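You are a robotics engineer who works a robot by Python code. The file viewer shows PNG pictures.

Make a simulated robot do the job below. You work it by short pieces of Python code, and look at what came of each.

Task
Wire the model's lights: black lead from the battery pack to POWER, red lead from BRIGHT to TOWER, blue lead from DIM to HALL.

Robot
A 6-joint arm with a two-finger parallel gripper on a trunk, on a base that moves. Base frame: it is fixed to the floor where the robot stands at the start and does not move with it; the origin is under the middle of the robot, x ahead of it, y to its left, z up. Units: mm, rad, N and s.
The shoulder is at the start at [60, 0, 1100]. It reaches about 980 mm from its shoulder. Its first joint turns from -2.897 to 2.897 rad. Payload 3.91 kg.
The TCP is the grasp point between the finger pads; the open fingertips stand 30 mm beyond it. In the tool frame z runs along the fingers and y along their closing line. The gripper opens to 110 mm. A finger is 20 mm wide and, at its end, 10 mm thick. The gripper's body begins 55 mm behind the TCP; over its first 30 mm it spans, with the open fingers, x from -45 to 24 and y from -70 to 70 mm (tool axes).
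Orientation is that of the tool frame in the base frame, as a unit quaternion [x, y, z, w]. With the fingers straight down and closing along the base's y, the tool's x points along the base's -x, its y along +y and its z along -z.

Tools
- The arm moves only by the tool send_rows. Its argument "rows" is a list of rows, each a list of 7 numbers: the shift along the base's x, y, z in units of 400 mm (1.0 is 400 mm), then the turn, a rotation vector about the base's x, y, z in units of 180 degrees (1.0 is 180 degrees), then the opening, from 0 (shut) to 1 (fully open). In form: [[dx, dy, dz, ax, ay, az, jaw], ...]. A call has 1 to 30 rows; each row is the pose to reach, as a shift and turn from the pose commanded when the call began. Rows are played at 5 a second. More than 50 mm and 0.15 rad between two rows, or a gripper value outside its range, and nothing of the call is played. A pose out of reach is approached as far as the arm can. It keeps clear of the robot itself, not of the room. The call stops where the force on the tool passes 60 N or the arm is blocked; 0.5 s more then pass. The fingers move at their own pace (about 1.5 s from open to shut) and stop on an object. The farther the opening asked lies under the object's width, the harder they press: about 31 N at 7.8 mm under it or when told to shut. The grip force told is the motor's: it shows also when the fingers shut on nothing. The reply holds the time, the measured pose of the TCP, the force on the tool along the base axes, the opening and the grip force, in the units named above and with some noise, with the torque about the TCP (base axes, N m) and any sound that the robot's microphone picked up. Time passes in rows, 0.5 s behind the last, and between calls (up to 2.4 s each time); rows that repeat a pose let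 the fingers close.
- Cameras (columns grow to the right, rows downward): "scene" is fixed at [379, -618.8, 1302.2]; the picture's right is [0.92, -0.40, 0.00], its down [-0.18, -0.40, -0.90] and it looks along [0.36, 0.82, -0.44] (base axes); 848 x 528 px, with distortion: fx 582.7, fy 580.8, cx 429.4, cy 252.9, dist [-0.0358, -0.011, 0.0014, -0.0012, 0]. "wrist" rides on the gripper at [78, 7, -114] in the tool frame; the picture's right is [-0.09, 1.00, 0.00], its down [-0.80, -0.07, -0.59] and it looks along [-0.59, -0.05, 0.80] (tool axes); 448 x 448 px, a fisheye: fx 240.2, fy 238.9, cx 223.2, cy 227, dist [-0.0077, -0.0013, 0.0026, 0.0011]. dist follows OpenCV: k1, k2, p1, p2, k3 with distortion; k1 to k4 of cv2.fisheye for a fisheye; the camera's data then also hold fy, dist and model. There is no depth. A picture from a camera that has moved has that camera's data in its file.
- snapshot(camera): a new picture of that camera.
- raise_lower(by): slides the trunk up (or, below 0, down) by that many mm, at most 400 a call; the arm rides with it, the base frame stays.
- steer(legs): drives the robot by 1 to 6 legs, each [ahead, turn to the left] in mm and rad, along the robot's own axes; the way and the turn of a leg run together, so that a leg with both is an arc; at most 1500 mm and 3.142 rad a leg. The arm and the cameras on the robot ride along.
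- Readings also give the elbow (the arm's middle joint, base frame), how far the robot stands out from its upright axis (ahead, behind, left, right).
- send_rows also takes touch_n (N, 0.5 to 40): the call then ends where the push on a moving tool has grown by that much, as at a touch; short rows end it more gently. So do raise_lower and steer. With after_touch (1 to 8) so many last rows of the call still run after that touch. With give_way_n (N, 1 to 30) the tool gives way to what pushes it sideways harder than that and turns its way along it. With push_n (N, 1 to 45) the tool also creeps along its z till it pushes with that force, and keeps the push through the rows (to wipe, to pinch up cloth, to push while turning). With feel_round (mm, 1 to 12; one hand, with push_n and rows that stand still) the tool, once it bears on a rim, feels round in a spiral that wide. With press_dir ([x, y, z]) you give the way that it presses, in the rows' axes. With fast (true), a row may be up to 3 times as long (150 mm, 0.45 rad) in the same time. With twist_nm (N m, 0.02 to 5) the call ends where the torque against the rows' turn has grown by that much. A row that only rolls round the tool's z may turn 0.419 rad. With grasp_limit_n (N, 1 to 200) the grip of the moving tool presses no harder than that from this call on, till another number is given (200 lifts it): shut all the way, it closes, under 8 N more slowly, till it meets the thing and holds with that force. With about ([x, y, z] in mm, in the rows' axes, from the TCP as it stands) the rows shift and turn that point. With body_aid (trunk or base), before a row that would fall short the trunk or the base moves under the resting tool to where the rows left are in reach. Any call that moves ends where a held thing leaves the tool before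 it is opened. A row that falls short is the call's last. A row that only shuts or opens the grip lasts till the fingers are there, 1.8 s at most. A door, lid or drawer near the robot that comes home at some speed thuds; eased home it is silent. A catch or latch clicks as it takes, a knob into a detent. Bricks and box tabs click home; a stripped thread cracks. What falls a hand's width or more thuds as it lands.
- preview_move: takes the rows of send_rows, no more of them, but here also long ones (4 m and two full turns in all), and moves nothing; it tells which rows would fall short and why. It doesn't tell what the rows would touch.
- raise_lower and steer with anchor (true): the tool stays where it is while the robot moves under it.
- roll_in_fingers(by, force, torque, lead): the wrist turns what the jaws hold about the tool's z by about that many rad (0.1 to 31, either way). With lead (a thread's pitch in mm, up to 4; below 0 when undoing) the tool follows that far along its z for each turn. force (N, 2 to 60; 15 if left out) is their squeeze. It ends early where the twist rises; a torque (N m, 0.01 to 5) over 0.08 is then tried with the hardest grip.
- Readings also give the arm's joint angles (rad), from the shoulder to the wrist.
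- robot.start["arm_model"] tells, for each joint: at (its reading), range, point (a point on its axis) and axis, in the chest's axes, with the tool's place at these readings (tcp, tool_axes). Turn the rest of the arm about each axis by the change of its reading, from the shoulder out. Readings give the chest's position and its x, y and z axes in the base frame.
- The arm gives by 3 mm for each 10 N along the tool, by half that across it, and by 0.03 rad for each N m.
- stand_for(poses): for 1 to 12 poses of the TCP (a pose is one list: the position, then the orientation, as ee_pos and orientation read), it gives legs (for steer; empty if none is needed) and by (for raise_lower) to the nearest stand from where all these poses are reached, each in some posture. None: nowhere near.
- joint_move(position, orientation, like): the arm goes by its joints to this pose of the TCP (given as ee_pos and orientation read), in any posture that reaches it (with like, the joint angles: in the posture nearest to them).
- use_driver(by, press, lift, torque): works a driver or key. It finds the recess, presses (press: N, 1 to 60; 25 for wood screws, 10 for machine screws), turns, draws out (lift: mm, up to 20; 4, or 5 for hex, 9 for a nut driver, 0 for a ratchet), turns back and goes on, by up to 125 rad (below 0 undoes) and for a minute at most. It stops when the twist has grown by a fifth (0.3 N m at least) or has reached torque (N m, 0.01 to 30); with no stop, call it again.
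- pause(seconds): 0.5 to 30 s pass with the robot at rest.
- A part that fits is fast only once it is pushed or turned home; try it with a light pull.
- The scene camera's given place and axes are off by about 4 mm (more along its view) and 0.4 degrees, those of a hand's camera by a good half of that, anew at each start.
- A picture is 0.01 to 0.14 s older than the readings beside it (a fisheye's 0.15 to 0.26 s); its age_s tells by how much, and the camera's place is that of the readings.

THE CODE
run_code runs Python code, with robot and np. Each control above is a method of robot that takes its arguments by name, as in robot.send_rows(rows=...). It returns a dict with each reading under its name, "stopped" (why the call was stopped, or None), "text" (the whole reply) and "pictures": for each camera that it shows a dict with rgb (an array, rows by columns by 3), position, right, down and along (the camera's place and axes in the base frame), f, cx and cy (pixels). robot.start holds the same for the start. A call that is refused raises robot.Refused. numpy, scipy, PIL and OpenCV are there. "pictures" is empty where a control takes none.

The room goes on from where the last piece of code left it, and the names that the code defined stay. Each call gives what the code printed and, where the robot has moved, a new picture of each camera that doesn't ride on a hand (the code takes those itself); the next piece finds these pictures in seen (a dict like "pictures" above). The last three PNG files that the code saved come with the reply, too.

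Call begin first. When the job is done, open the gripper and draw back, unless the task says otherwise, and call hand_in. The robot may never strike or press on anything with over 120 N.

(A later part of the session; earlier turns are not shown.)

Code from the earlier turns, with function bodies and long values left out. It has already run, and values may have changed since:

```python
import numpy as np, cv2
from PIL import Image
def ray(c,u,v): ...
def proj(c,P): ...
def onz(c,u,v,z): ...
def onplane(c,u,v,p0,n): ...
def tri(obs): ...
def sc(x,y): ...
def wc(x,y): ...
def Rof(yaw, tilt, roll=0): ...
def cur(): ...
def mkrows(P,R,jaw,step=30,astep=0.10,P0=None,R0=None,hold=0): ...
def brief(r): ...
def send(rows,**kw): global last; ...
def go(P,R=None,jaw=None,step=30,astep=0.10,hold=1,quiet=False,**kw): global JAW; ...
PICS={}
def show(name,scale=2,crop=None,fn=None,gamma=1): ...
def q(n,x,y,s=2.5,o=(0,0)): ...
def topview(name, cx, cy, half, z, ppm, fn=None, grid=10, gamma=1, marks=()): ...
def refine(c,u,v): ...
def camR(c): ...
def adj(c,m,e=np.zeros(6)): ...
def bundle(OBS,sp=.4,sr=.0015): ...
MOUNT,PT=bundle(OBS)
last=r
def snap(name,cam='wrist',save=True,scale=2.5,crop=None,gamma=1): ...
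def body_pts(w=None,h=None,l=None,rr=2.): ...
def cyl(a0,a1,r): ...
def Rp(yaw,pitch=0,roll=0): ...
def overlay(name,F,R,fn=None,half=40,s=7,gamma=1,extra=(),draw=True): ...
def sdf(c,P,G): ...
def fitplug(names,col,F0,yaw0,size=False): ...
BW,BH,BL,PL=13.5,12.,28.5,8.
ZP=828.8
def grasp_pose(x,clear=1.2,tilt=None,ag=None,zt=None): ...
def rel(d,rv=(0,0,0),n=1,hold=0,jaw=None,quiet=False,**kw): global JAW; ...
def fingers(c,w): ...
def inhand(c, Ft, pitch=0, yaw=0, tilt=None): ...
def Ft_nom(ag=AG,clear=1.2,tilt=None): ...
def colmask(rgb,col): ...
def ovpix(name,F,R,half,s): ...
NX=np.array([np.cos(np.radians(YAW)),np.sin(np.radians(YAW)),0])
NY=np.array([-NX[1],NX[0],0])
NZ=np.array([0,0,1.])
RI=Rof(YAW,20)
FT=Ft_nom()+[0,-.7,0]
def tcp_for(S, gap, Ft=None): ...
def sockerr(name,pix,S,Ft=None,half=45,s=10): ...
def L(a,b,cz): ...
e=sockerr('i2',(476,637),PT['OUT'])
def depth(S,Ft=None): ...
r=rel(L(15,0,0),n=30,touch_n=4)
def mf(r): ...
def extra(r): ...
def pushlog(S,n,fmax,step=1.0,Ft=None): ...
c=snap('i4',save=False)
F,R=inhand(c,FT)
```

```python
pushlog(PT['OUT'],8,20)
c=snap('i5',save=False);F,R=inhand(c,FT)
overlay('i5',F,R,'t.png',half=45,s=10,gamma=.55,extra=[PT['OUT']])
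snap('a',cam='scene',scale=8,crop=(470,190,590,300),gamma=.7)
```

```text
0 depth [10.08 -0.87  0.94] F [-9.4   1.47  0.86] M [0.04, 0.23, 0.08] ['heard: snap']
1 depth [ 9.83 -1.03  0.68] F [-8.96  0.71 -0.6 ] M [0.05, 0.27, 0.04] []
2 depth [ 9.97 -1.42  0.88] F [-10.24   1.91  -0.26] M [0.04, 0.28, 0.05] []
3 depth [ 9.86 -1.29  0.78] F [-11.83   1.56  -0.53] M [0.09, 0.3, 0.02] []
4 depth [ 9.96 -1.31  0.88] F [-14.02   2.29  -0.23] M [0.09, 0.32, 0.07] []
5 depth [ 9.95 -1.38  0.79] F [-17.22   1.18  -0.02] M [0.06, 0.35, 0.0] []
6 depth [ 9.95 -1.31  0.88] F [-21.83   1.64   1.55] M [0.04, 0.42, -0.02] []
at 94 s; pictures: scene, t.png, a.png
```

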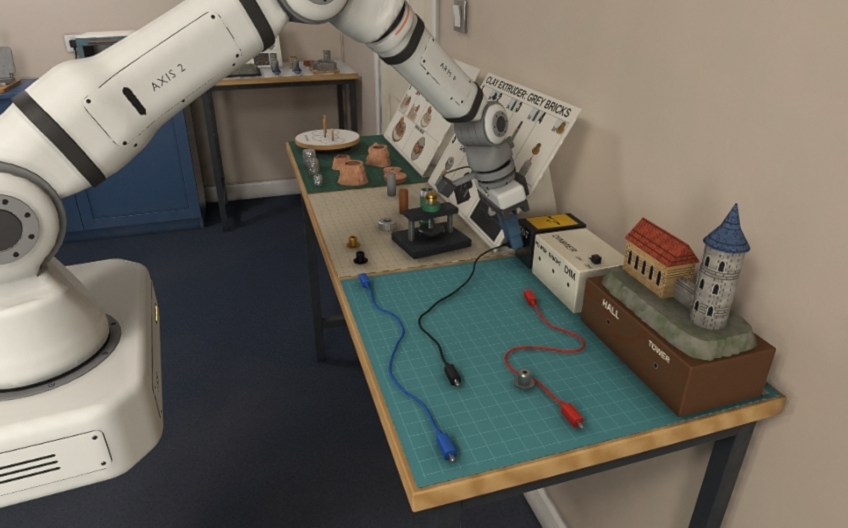

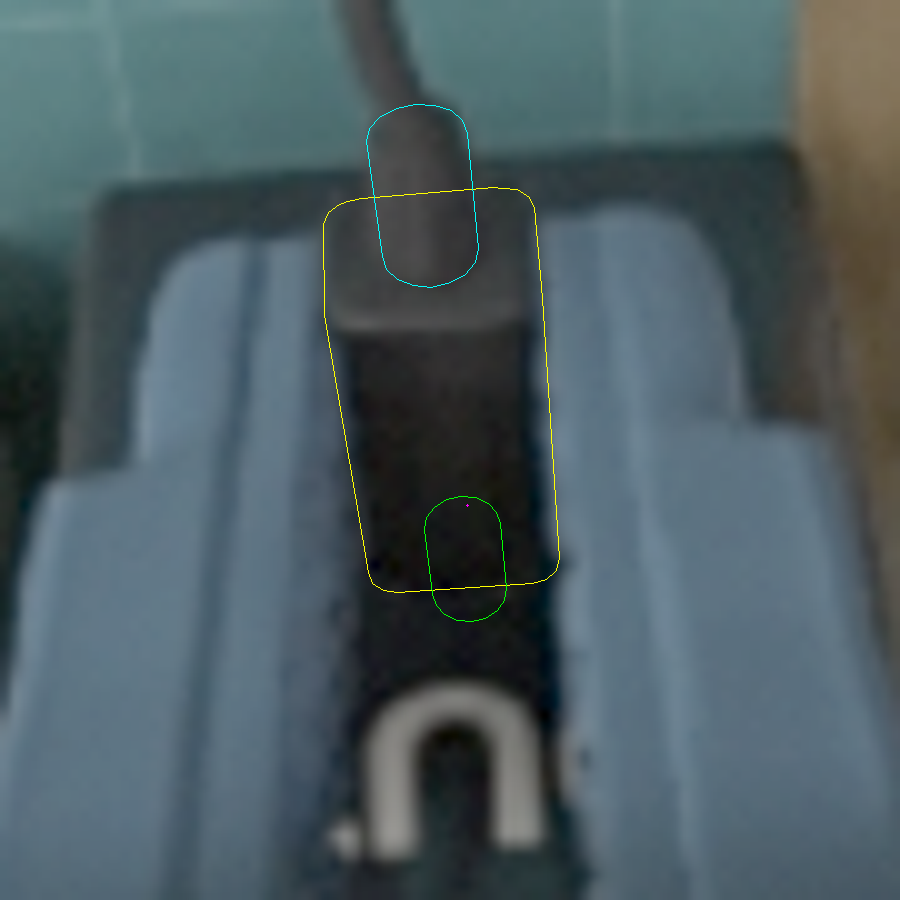

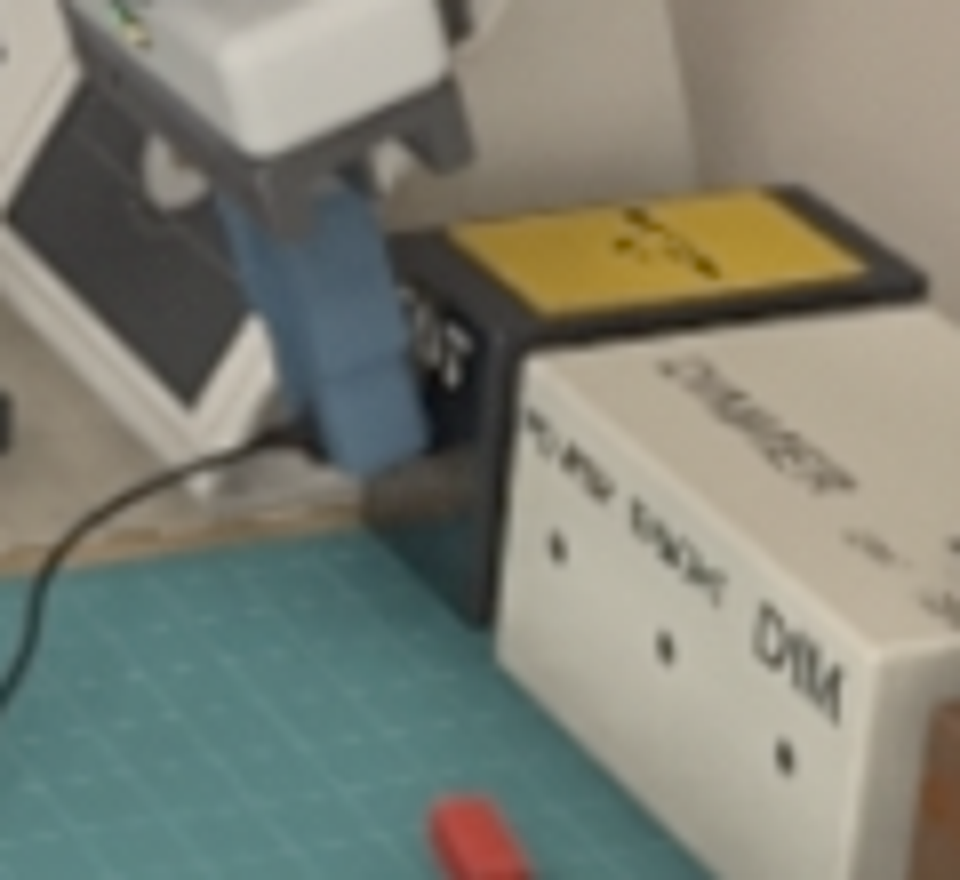

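```python
def unload(S,target=1.5,n=14,Ft=None):
    f=mf(last)
    for i in range(n):
        st=-2 if f[0]<-8 else -1
        r=rel(L(st,0,0),n=1,hold=3,quiet=True);f=mf(r)
        print(i,'depth',depth(S,Ft),'F',f,'M',r['moment'],extra(r))
        if f[0]>target: break
unload(PT['OUT'])
```

```text
0 depth [ 9.96 -1.36  0.88] F [-16.57   3.04   1.11] M [0.11, 0.3, 0.01] []
1 depth [ 9.93 -1.37  0.84] F [-9.58  2.45  0.42] M [0.08, 0.19, 0.02] []
2 depth [10.   -1.43  0.79] F [-4.9   3.16  0.13] M [0.09, 0.11, 0.09] []
3 depth [10.   -1.43  0.79] F [-4.53  3.21  0.3 ] M [0.1, 0.11, 0.03] []
4 depth [10.04 -1.32  0.84] F [-2.26  2.93  0.22] M [0.06, 0.04, 0.02] []
5 depth [ 9.94 -1.23  0.73] F [0.46 2.3  0.9 ] M [0.02, -0.02, 0.03] []
6 depth [ 9.99 -1.37  0.79] F [ 2.86  2.09 -1.08] M [0.07, -0.06, 0.05] []
at 101 s; pictures: scene
```

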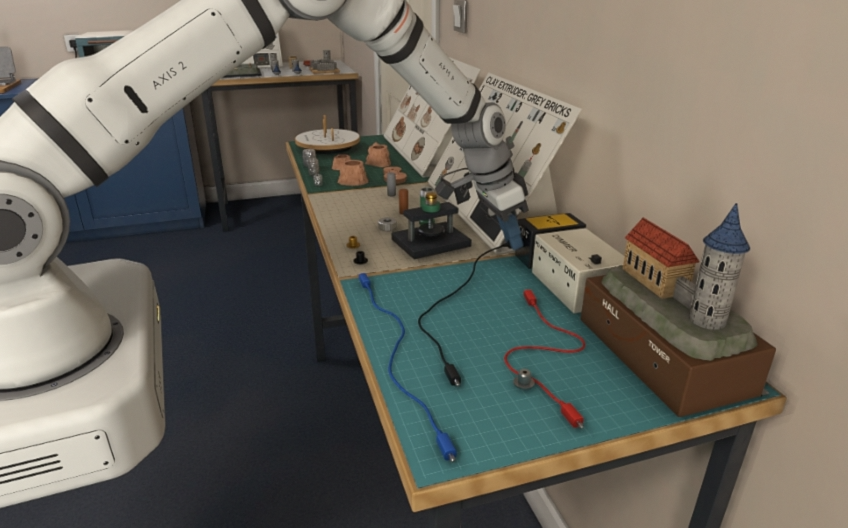

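```python
def release(name):
    rel(L(1.5,0,0),n=1,hold=1,quiet=True)
    r=rel([0,0,0],jaw=.27,hold=4);print(extra(r))
    r=rel(L(-12,0,40),n=6,hold=1);print(extra(r))
    snap(name,gamma=.7)
release('c')
go([800,120,1000],Rof(-10,10))
go([690,-60,990],Rof(-60,5))
go([650,-80,960],Rof(-90,5));snap('n1')
```

```text
t 102.8 pos [889.4, 178.5, 887.8] F [-0.3, 0.7, 0.1] M [-0.02, -0.01, -0.01] grip 29.8 0.1 stop None
[]
t 104.5 pos [878.3, 180.8, 927.8] F [0.0, -0.3, -0.5] M [0.01, 0.03, 0.01] grip 29.8 0.0 stop None
[]
t 106.2 pos [797.3, 119.5, 999.0] F [1.0, -0.3, 0.1] M [0.04, 0.01, -0.03] grip 29.8 0.0 stop None
t 108.3 pos [693.9, -61.5, 991.1] F [-0.4, -0.1, 0.2] M [0.02, 0.0, 0.0] grip 29.8 0.0 stop None
t 109.9 pos [648.7, -80.0, 959.5] F [0.2, -0.3, 0.8] M [0.0, -0.01, 0.03] grip 29.8 0.1 stop None
at 110 s; pictures: scene, c.png, n1.png
```

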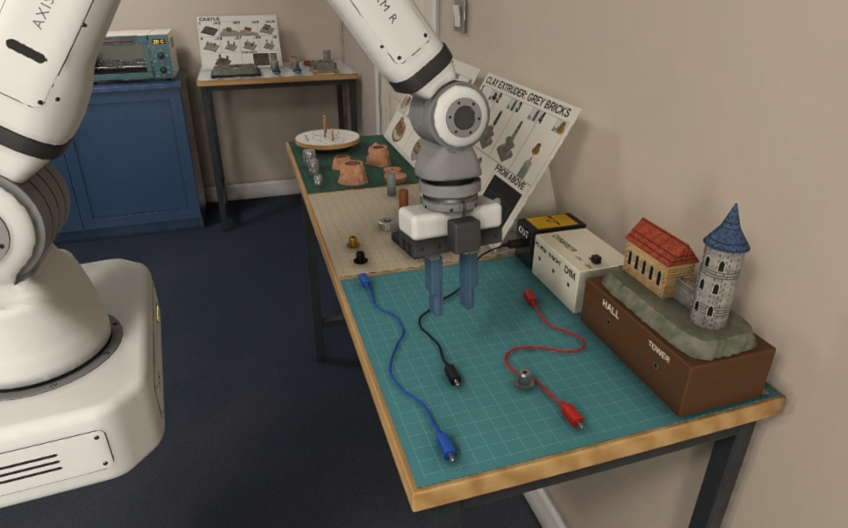

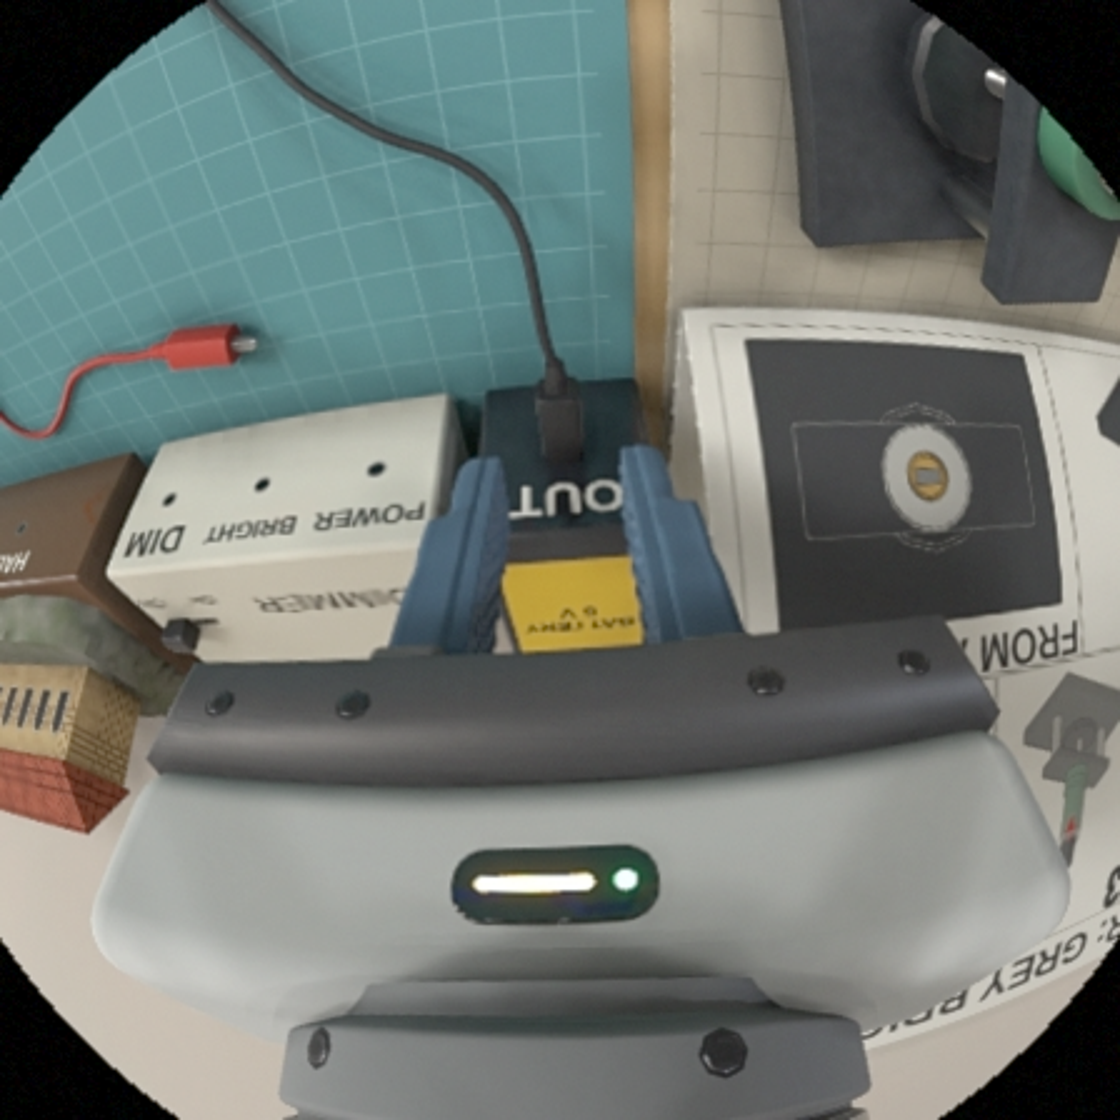

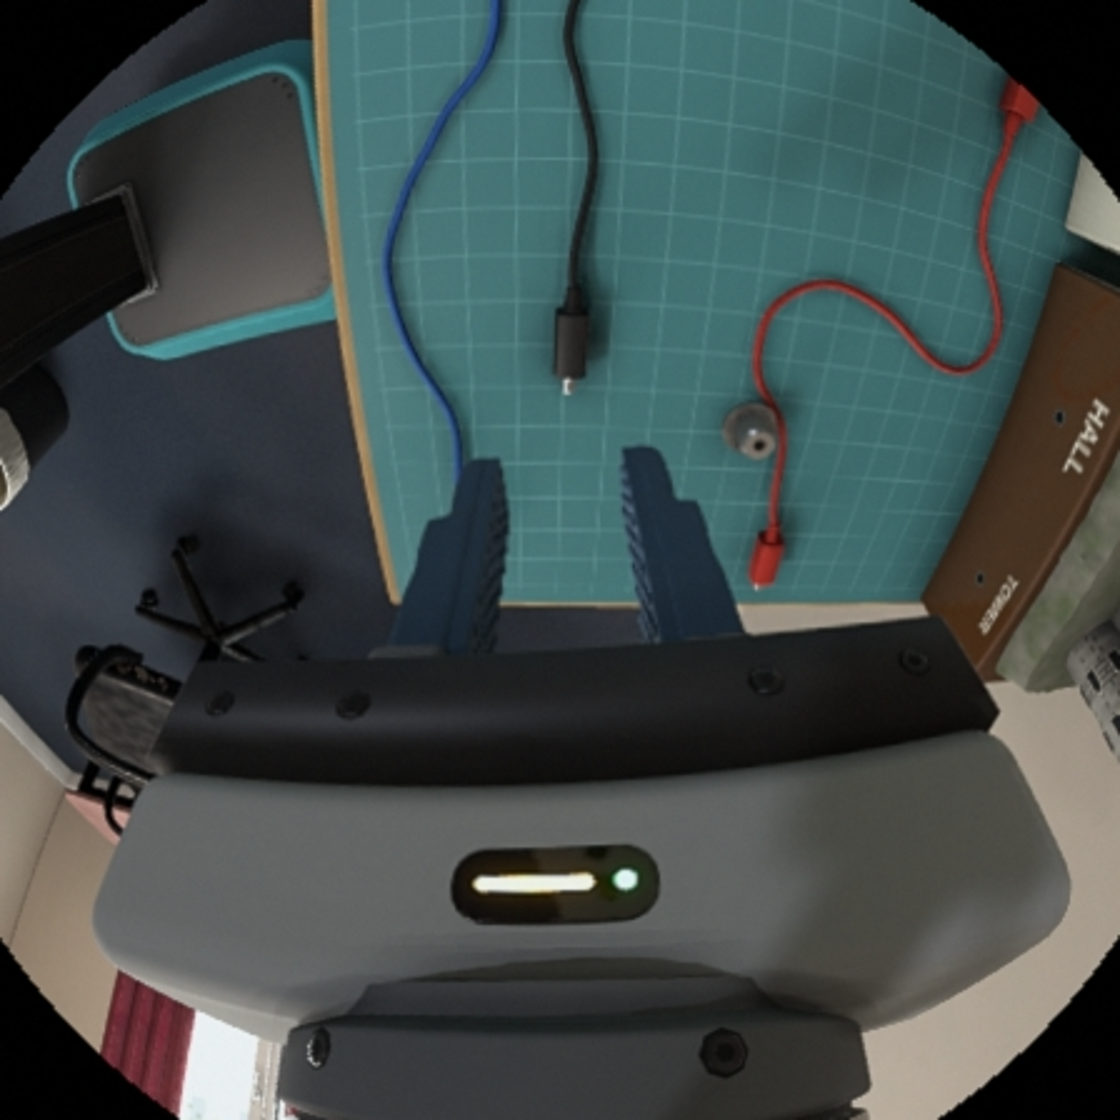

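```python
def guess(name,front,rear,s=2.5):
    a=onz(*q(name,*front,s),ZP+5);b=onz(*q(name,*rear,s),ZP+5)
    return np.array([a[0],a[1],np.degrees(np.arctan2(a[1]-b[1],a[0]-b[0]))])
x=guess('n1',(569,378),(572,314));print(x)
x=fitplug(['n1'],'black',[x[0],x[1],ZP],x[2]);print(x)
G,RG=grasp_pose(x)
go(G+[0,0,28],RG,jaw=.28,hold=2,step=20)
c=snap('n2',save=False);x=fitplug(['n2'],'black',[x[0],x[1],ZP],x[2]);print(x,c['Pt'])
overlay('n2',[x[0],x[1],ZP],Rp(x[2]),'t.png',half=60,gamma=.7)
print(last['joint angles'])
```

```text
[649.36 -91.16 -96.96]
[649.68 -91.59 -97.6 ]
t 111.3 pos [653.1, -65.7, 884.6] F [-0.3, 0.1, 0.1] M [0.0, 0.0, 0.01] grip 30.7 0.1 stop None
[649.26 -93.   -97.78] [651.94 -64.03 884.6 ]
[-0.009, 0.646, 0.0, 2.061, -0.656, 0.585, 2.29]
at 111 s; pictures: scene, t.png
```

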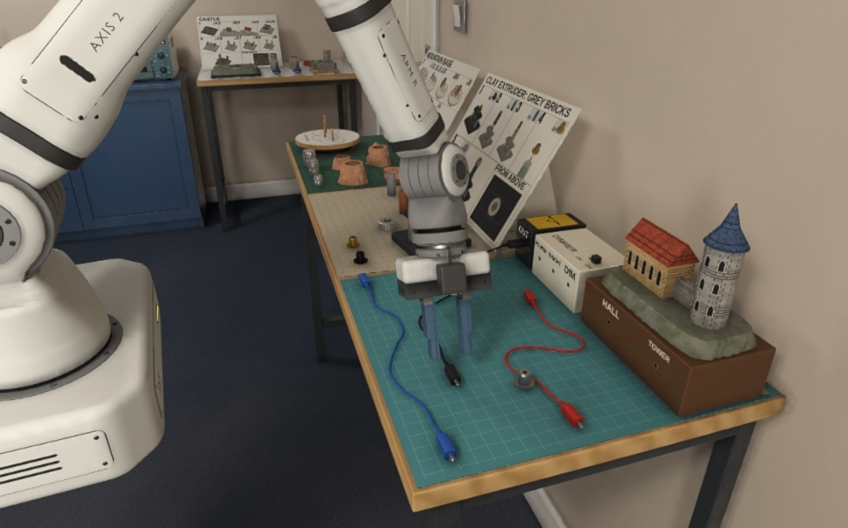

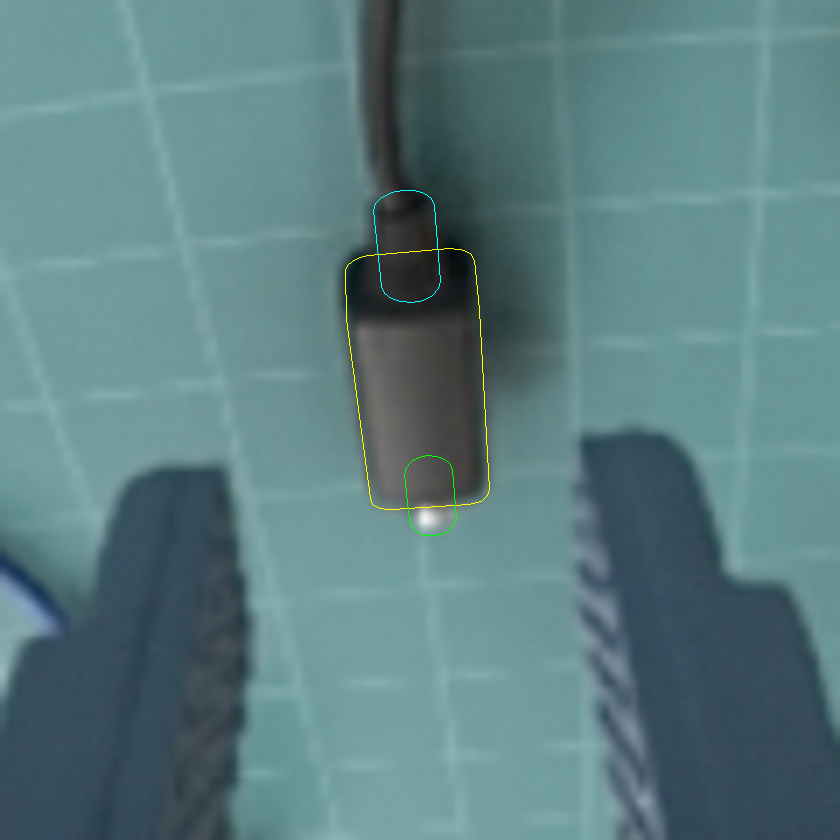

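```python
def pick(x,c,name,lift=(0,0,45)):
    G,RG=grasp_pose(x);G=G+RG.apply([0,.7,0])
    d=G+[0,0,5]-c['Pt'];rv=(RG*c['Rt'].inv()).as_rotvec();print('shift',d,np.degrees(rv))
    r=rel(d,rv,n=10,hold=1,touch_n=3)
    if r['stopped']: print('early touch');snap(name+'e');return False
    r=rel([0,0,-10],n=20,touch_n=2.5)
    if not r['stopped'] or abs(r['ee_pos'][2]-853.6)>2.5: print('odd touch');snap(name+'e');return False
    rel([0,0,1.8],n=1,hold=1)
    snap(name+'0',save=False)
    r=rel([0,0,0],jaw=0,hold=5)
    snap(name+'1',save=False)
    r=rel(lift,n=6,hold=1);print(extra(r))
    snap(name+'2',save=False)
    ims=[overlay(name+n,*inhand(PICS[name+n],FT),half=36,s=7,gamma=.65) for n in '012']
    Image.fromarray(np.hstack(ims)).save('t.png');return True
def scene(fn='a'): snap(fn,cam='scene',scale=3,crop=(330,180,700,480),gamma=.85)
if pick(x,c,'nb',lift=(0,8,45)):
    go([700,-25,930],Rof(-50,20),step=15);scene('a')
    go([780,70,935],Rof(-15,20),step=15);scene('b')
```

```text
shift [  1.5   -3.54 -24.29] [-0.06  0.08 -0.29]
t 113.7 pos [654.8, -69.9, 859.3] F [-0.2, -0.4, -0.4] M [-0.02, -0.03, -0.02] grip 30.7 0.0 stop None
t 117.5 pos [653.2, -68.6, 853.7] F [-0.8, 0.5, 1.1] M [0.02, 0.04, -0.02] grip 30.7 0.1 stop stopped in row 16: the force on the tool changed by as much as was asked; the commanded pose now lies on the row's line, as far along as the tool got
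t 117.9 pos [653.8, -67.2, 855.5] F [0.7, 0.2, 0.0] M [0.0, 0.02, -0.02] grip 30.7 0.1 stop None
t 119.9 pos [654.0, -67.2, 855.2] F [0.5, 0.0, -1.0] M [0.01, 0.0, 0.03] grip 13.0 30.8 stop None
t 121.5 pos [652.9, -59.6, 900.9] F [-1.3, 0.4, -0.8] M [-0.01, -0.02, -0.03] grip 13.0 30.6 stop None
[]
t 123.9 pos [700.5, -26.6, 928.6] F [-0.6, 0.3, 0.6] M [-0.02, 0.01, -0.01] grip 13.0 31.0 stop None
t 126.1 pos [780.6, 71.1, 934.7] F [0.7, 1.1, -0.2] M [-0.01, 0.0, 0.04] grip 13.0 31.6 stop None
at 126 s; pictures: scene, t.png, a.png, b.png
```

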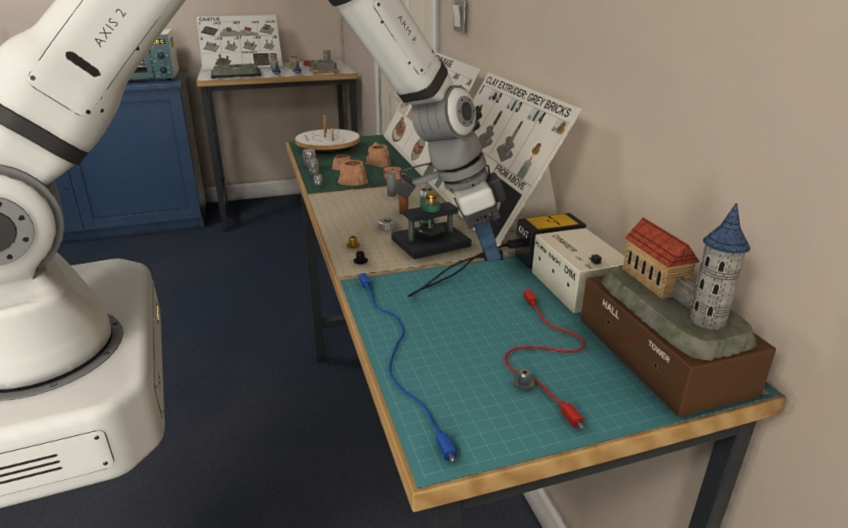

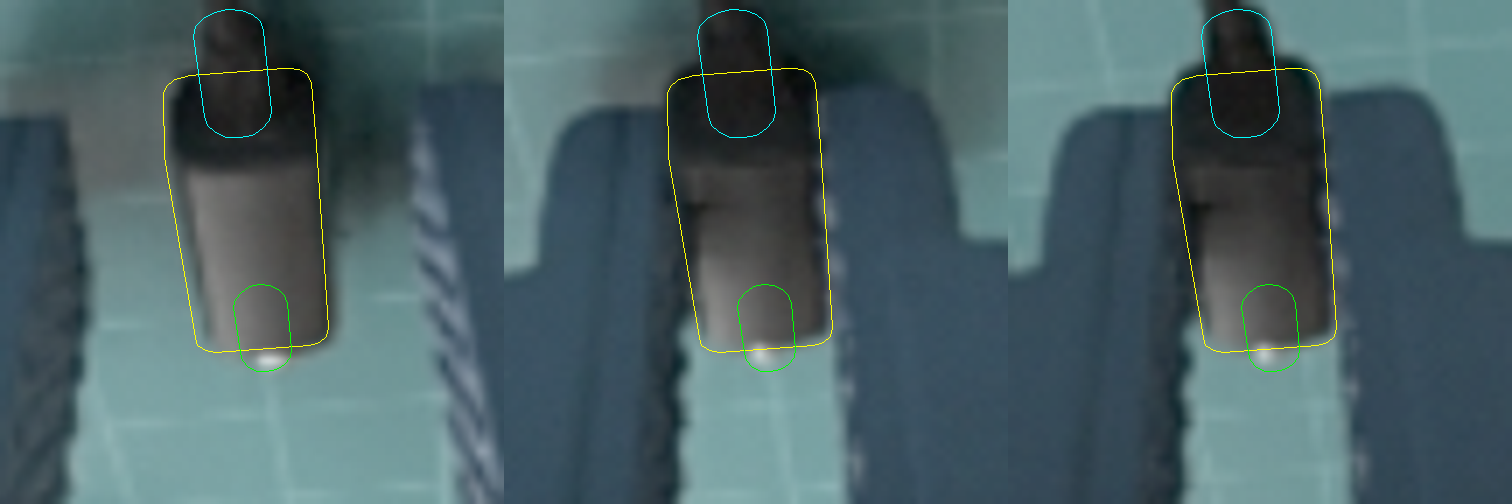

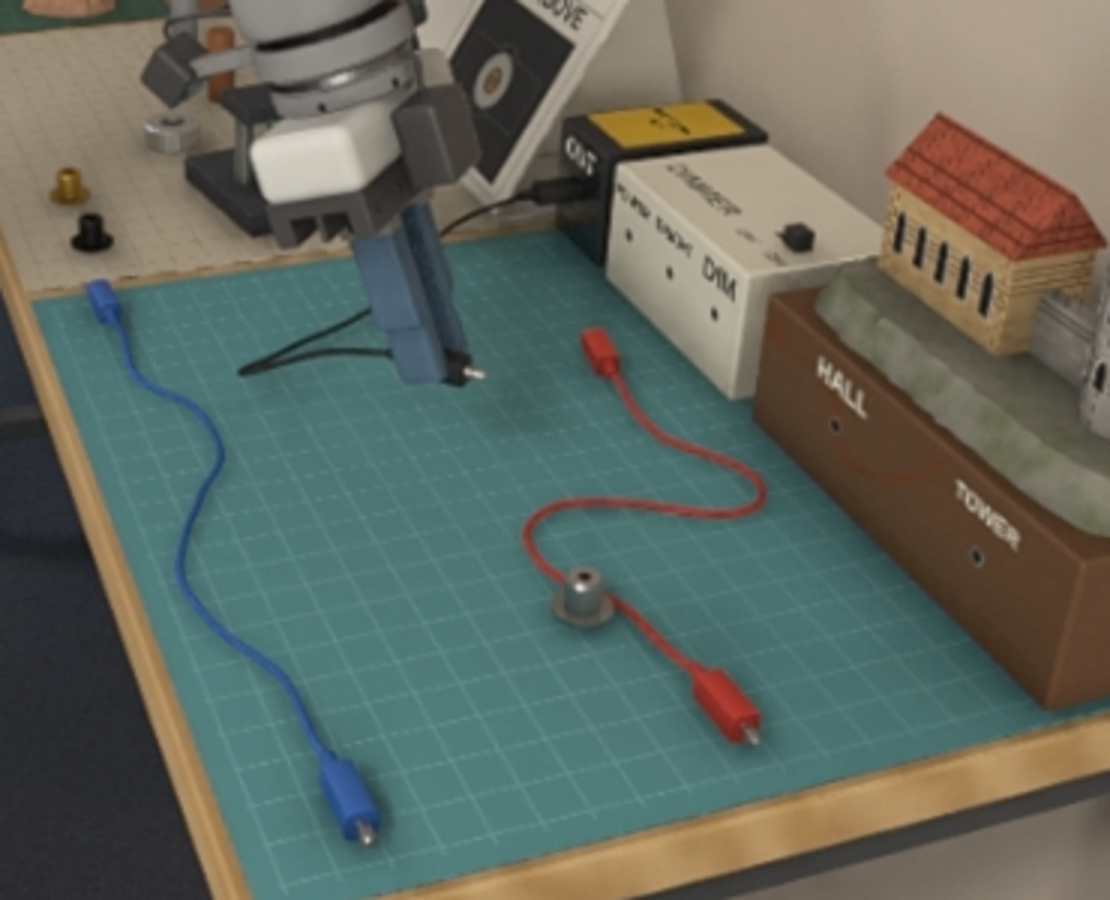

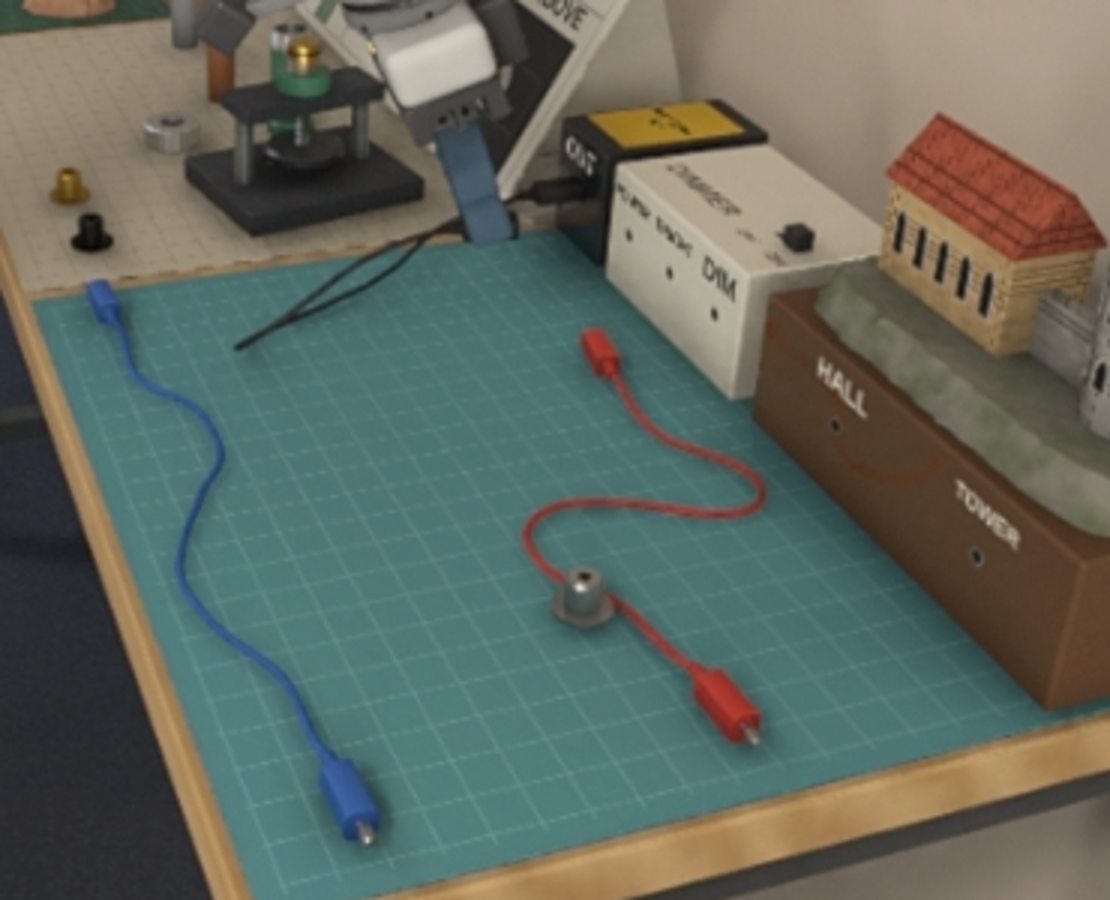

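```python
def approach(S,name,gap=12):
    P=tcp_for(S,gap)
    go(P+L(-15,0,20),RI,step=15)
    go(P,RI,step=8,hold=2)
    return look(S,name)
def look(S,name,gamma=.6):
    c=snap(name);F,R=inhand(c,FT);print('cam depth',(F+NX*PL-S)@np.stack([NX,NY,NZ],1),'ee depth',depth(S),np.degrees((c['Rt']*RI.inv()).as_rotvec()))
    overlay(name,F,R,'t.png',half=45,s=10,gamma=gamma,extra=[S]);return c
c=approach(PT['POWER'],'p1')
```

```text
t 127.9 pos [846.7, 116.5, 907.3] F [0.2, 0.3, 0.7] M [0.0, -0.03, 0.0] grip 13.0 30.8 stop None
t 128.9 pos [860.2, 115.7, 889.7] F [0.1, 0.0, -0.1] M [0.0, 0.02, -0.01] grip 13.0 30.3 stop None
cam depth [-14.22   1.39   1.35] ee depth [-12.24   0.09   1.77] [-0.19 -0.08  0.29]
at 129 s; pictures: scene, p1.png, t.png
```

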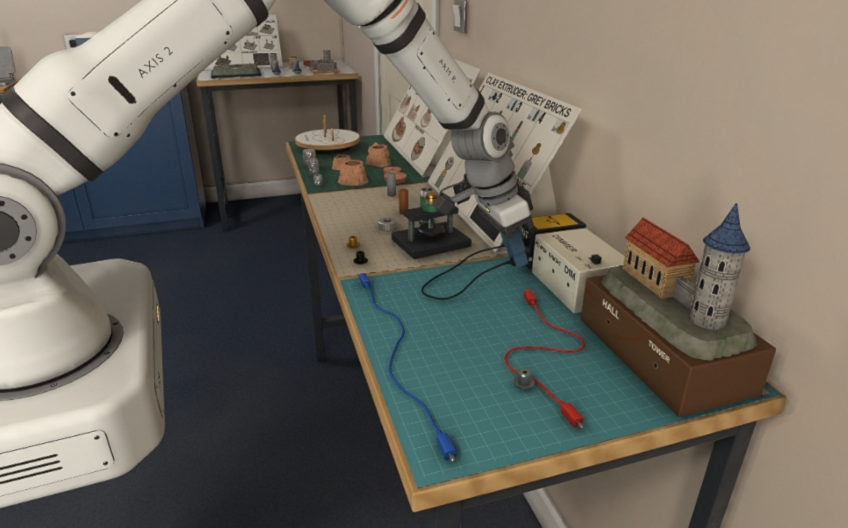

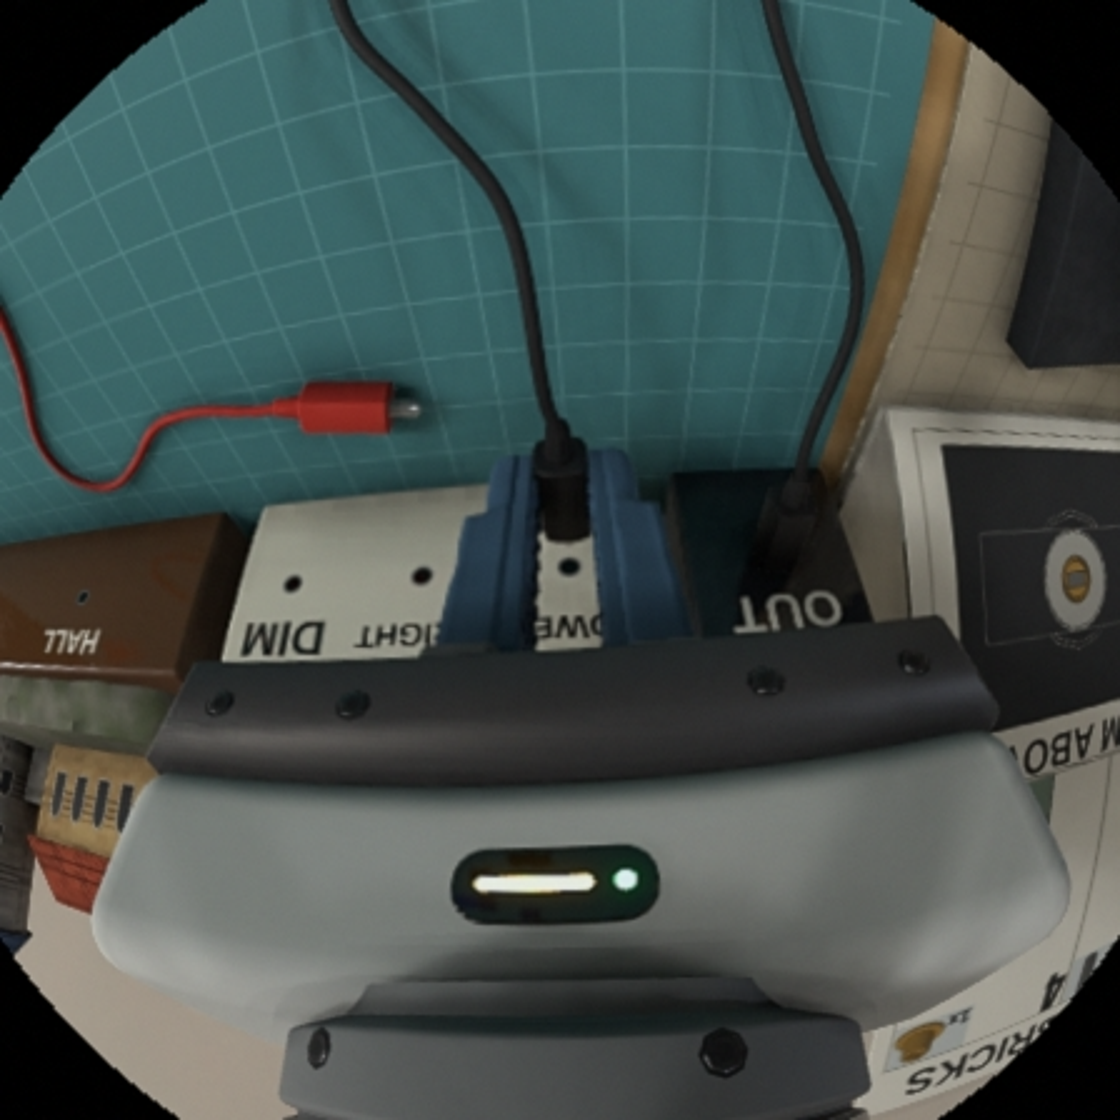

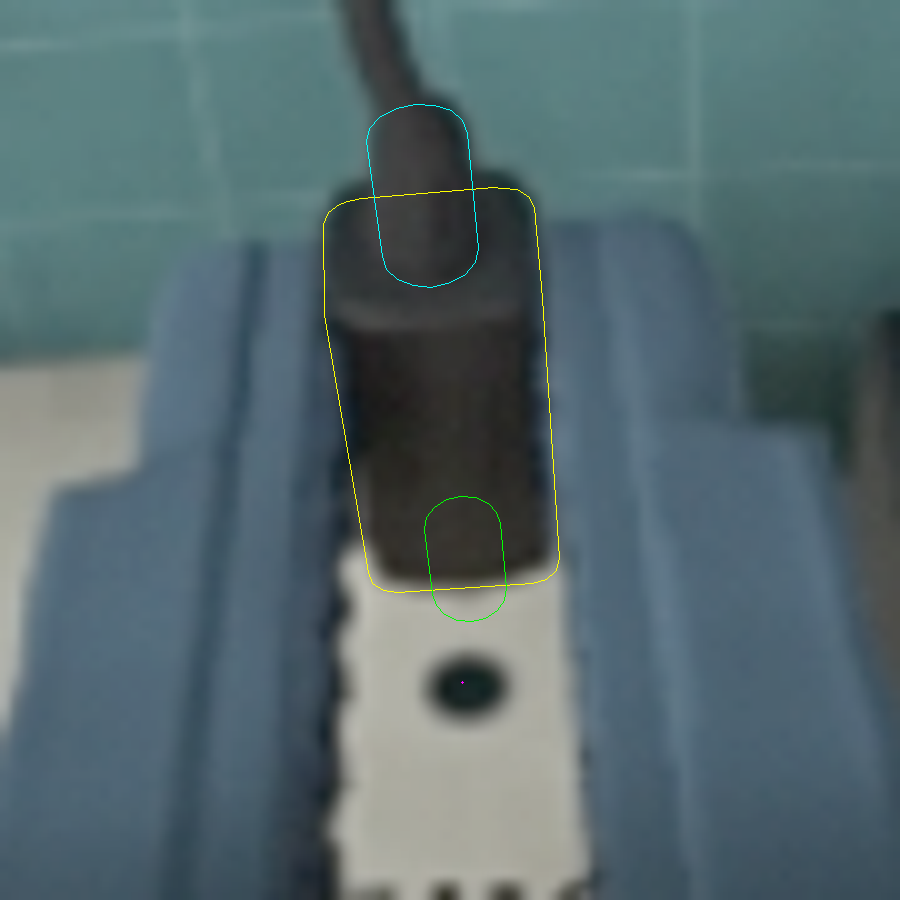

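```python
e=sockerr('p1',(468,688),PT['POWER'])
rel(L(e[0]-6,e[1],e[2]),n=4,hold=2)
c=look(PT['POWER'],'p2')
```

```text
socket - tip (ahead,left,up) [14.22 -0.96 -0.73] socket seen [905.98 110.86 861.98]
t 130.2 pos [868.0, 114.2, 889.9] F [0.3, 0.7, 0.1] M [0.01, -0.01, -0.04] grip 13.0 30.9 stop None
cam depth [-5.52 -0.83  0.9 ] ee depth [-4.33 -0.67  1.97] [-0.14 -0.11  0.27]
at 130 s; pictures: scene, p2.png, t.png
```

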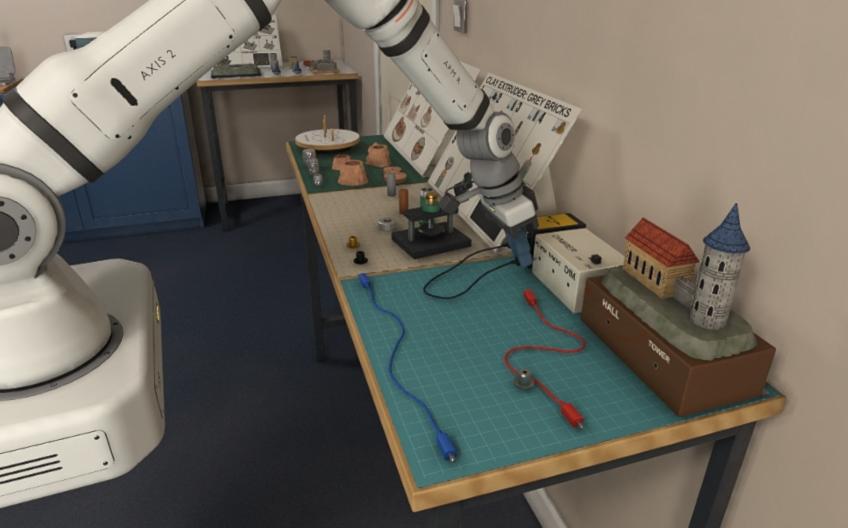

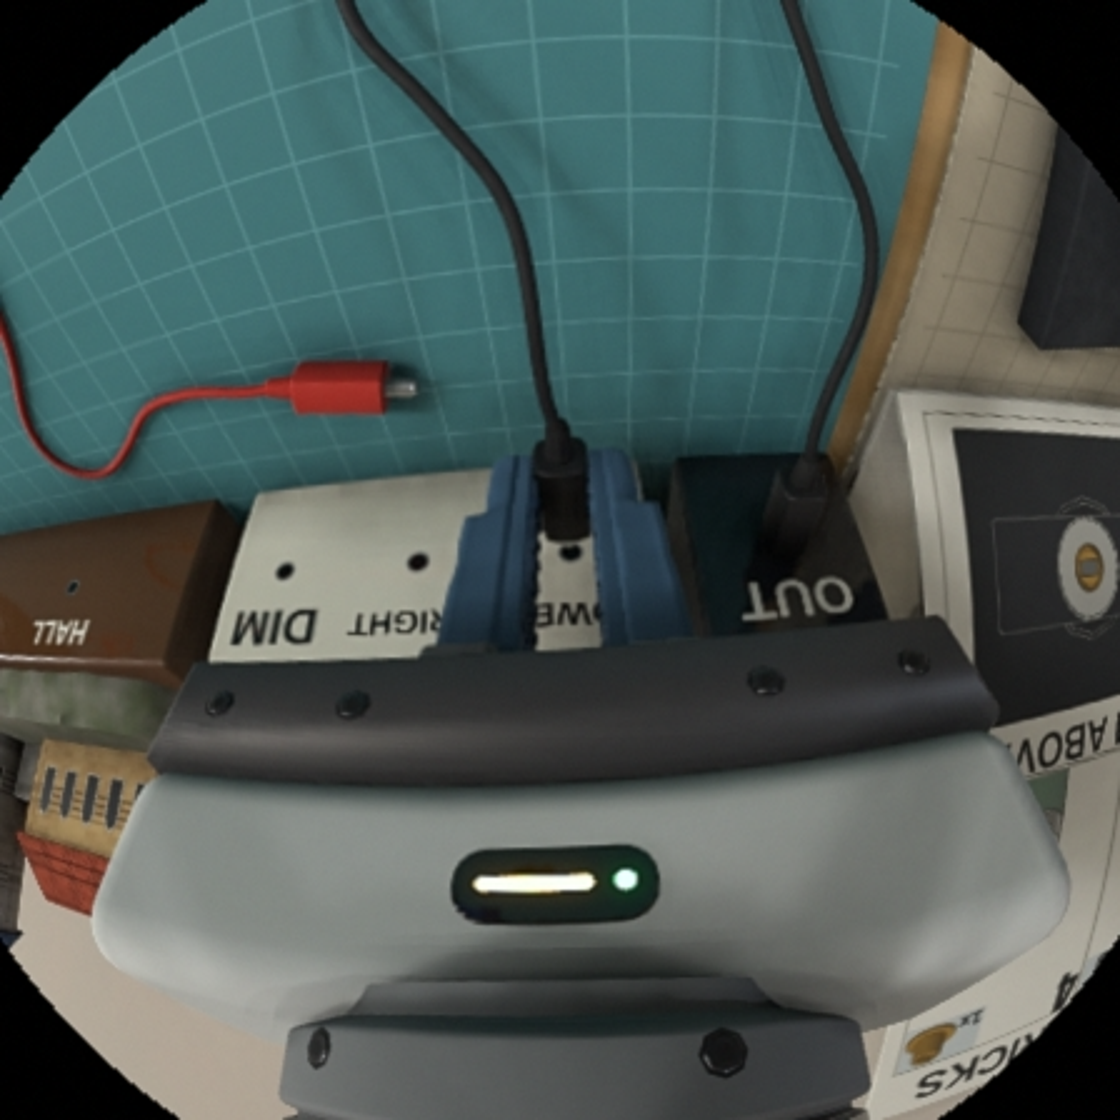

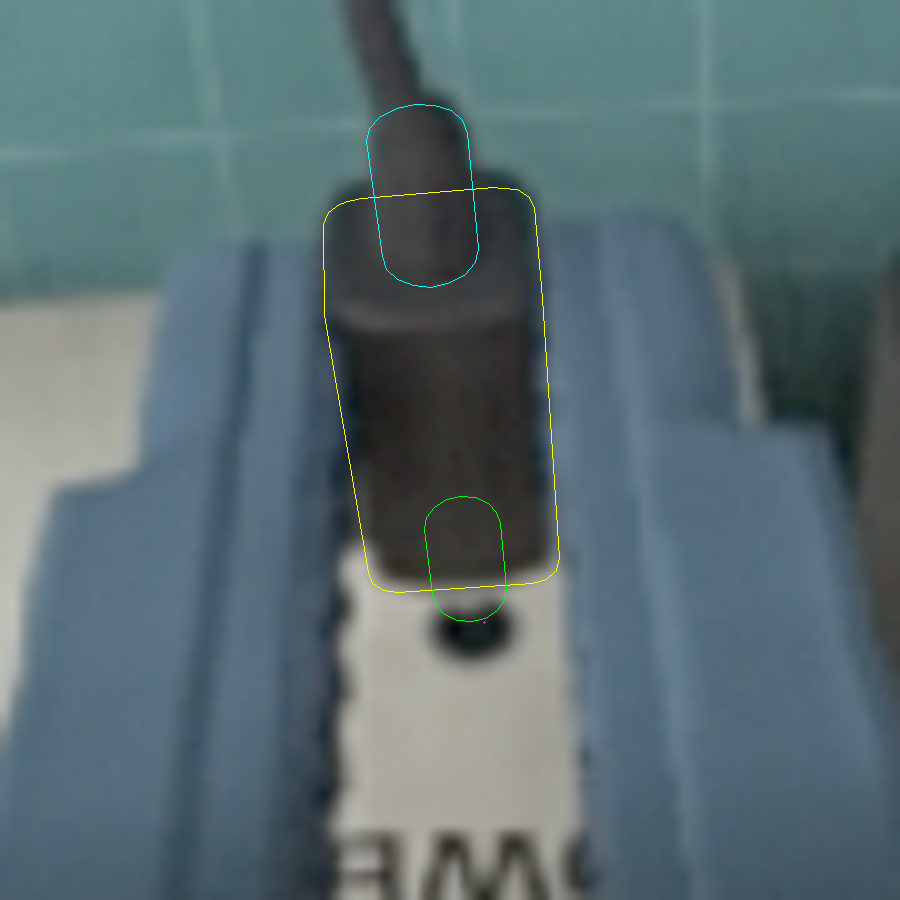

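```python
e=sockerr('p2',(472,631),PT['POWER'])
def enter(S):
    r=rel(L(15,0,0),n=30,touch_n=4);d=depth(S);print('touch at',d,extra(r));return d
def seat(S,fmax=18):
    snapd=False
    for i in range(22):
        r=rel(L(1.5 if not snapd else 1.5,0,0),n=1,hold=3,quiet=True);f=mf(r);ex=extra(r);d=depth(S)
        print(i,'depth',d,'F',f,'M',r['moment'],ex)
        if any('heard' in s for s in ex): snapd=True
        if r['stopped'] or (snapd and -f[0]>14) or -f[0]>fmax: break
    return snapd
d=enter(PT['POWER'])
if d[0]>2.5: print(seat(PT['POWER']))
c=look(PT['POWER'],'p3')
```

```text
socket - tip (ahead,left,up) [ 5.52 -0.13 -0.17] socket seen [905.84 109.47 862.09]
t 135.1 pos [876.7, 112.6, 888.7] F [-1.5, -0.7, 0.0] M [-0.02, 0.06, -0.01] grip 13.0 31.3 stop stopped in row 22: the force on the tool changed by as much as was asked; the commanded pose now lies on the row's line, as far along as the tool got
touch at [ 4.49 -1.4   0.77] ["stopped in row 22: the force on the tool changed by as much as was asked; the commanded pose now lies on the row's line, as far along as the tool got"]
0 depth [ 4.58 -1.24  0.77] F [-2.38  0.87 -1.24] M [0.05, 0.11, 0.04] []
1 depth [ 5.24 -0.87 -0.95] F [-6.07  0.95  0.31] M [0.05, 0.15, 0.03] []
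2 depth [ 5.57 -0.79 -0.9 ] F [-6.69  0.36 -0.74] M [0.01, 0.21, -0.01] []
3 depth [ 5.17 -1.37  0.54] F [-8.76  1.52 -0.64] M [0.02, 0.24, 0.03] []
4 depth [ 6.99 -0.52  0.14] F [-11.25  -0.17   1.13] M [0.04, 0.27, -0.02] []
5 depth [ 7.34 -0.55  0.3 ] F [-12.32  -0.3   -0.3 ] M [0.06, 0.34, 0.0] []
6 depth [10.11 -1.21  2.41] F [-8.62 -0.91  0.75] M [0.0, 0.19, -0.01] ['heard: snap']
7 depth [10.51 -1.2   2.4 ] F [-10.17  -0.68   1.06] M [-0.03, 0.22, -0.01] []
8 depth [10.45 -1.16  2.36] F [-14.91   0.56   0.25] M [0.04, 0.34, -0.01] []
True
cam depth [9.75 0.43 0.74] ee depth [10.45 -1.16  2.36] [0.03 1.03 0.15]
at 143 s; pictures: scene, p3.png, t.png
```

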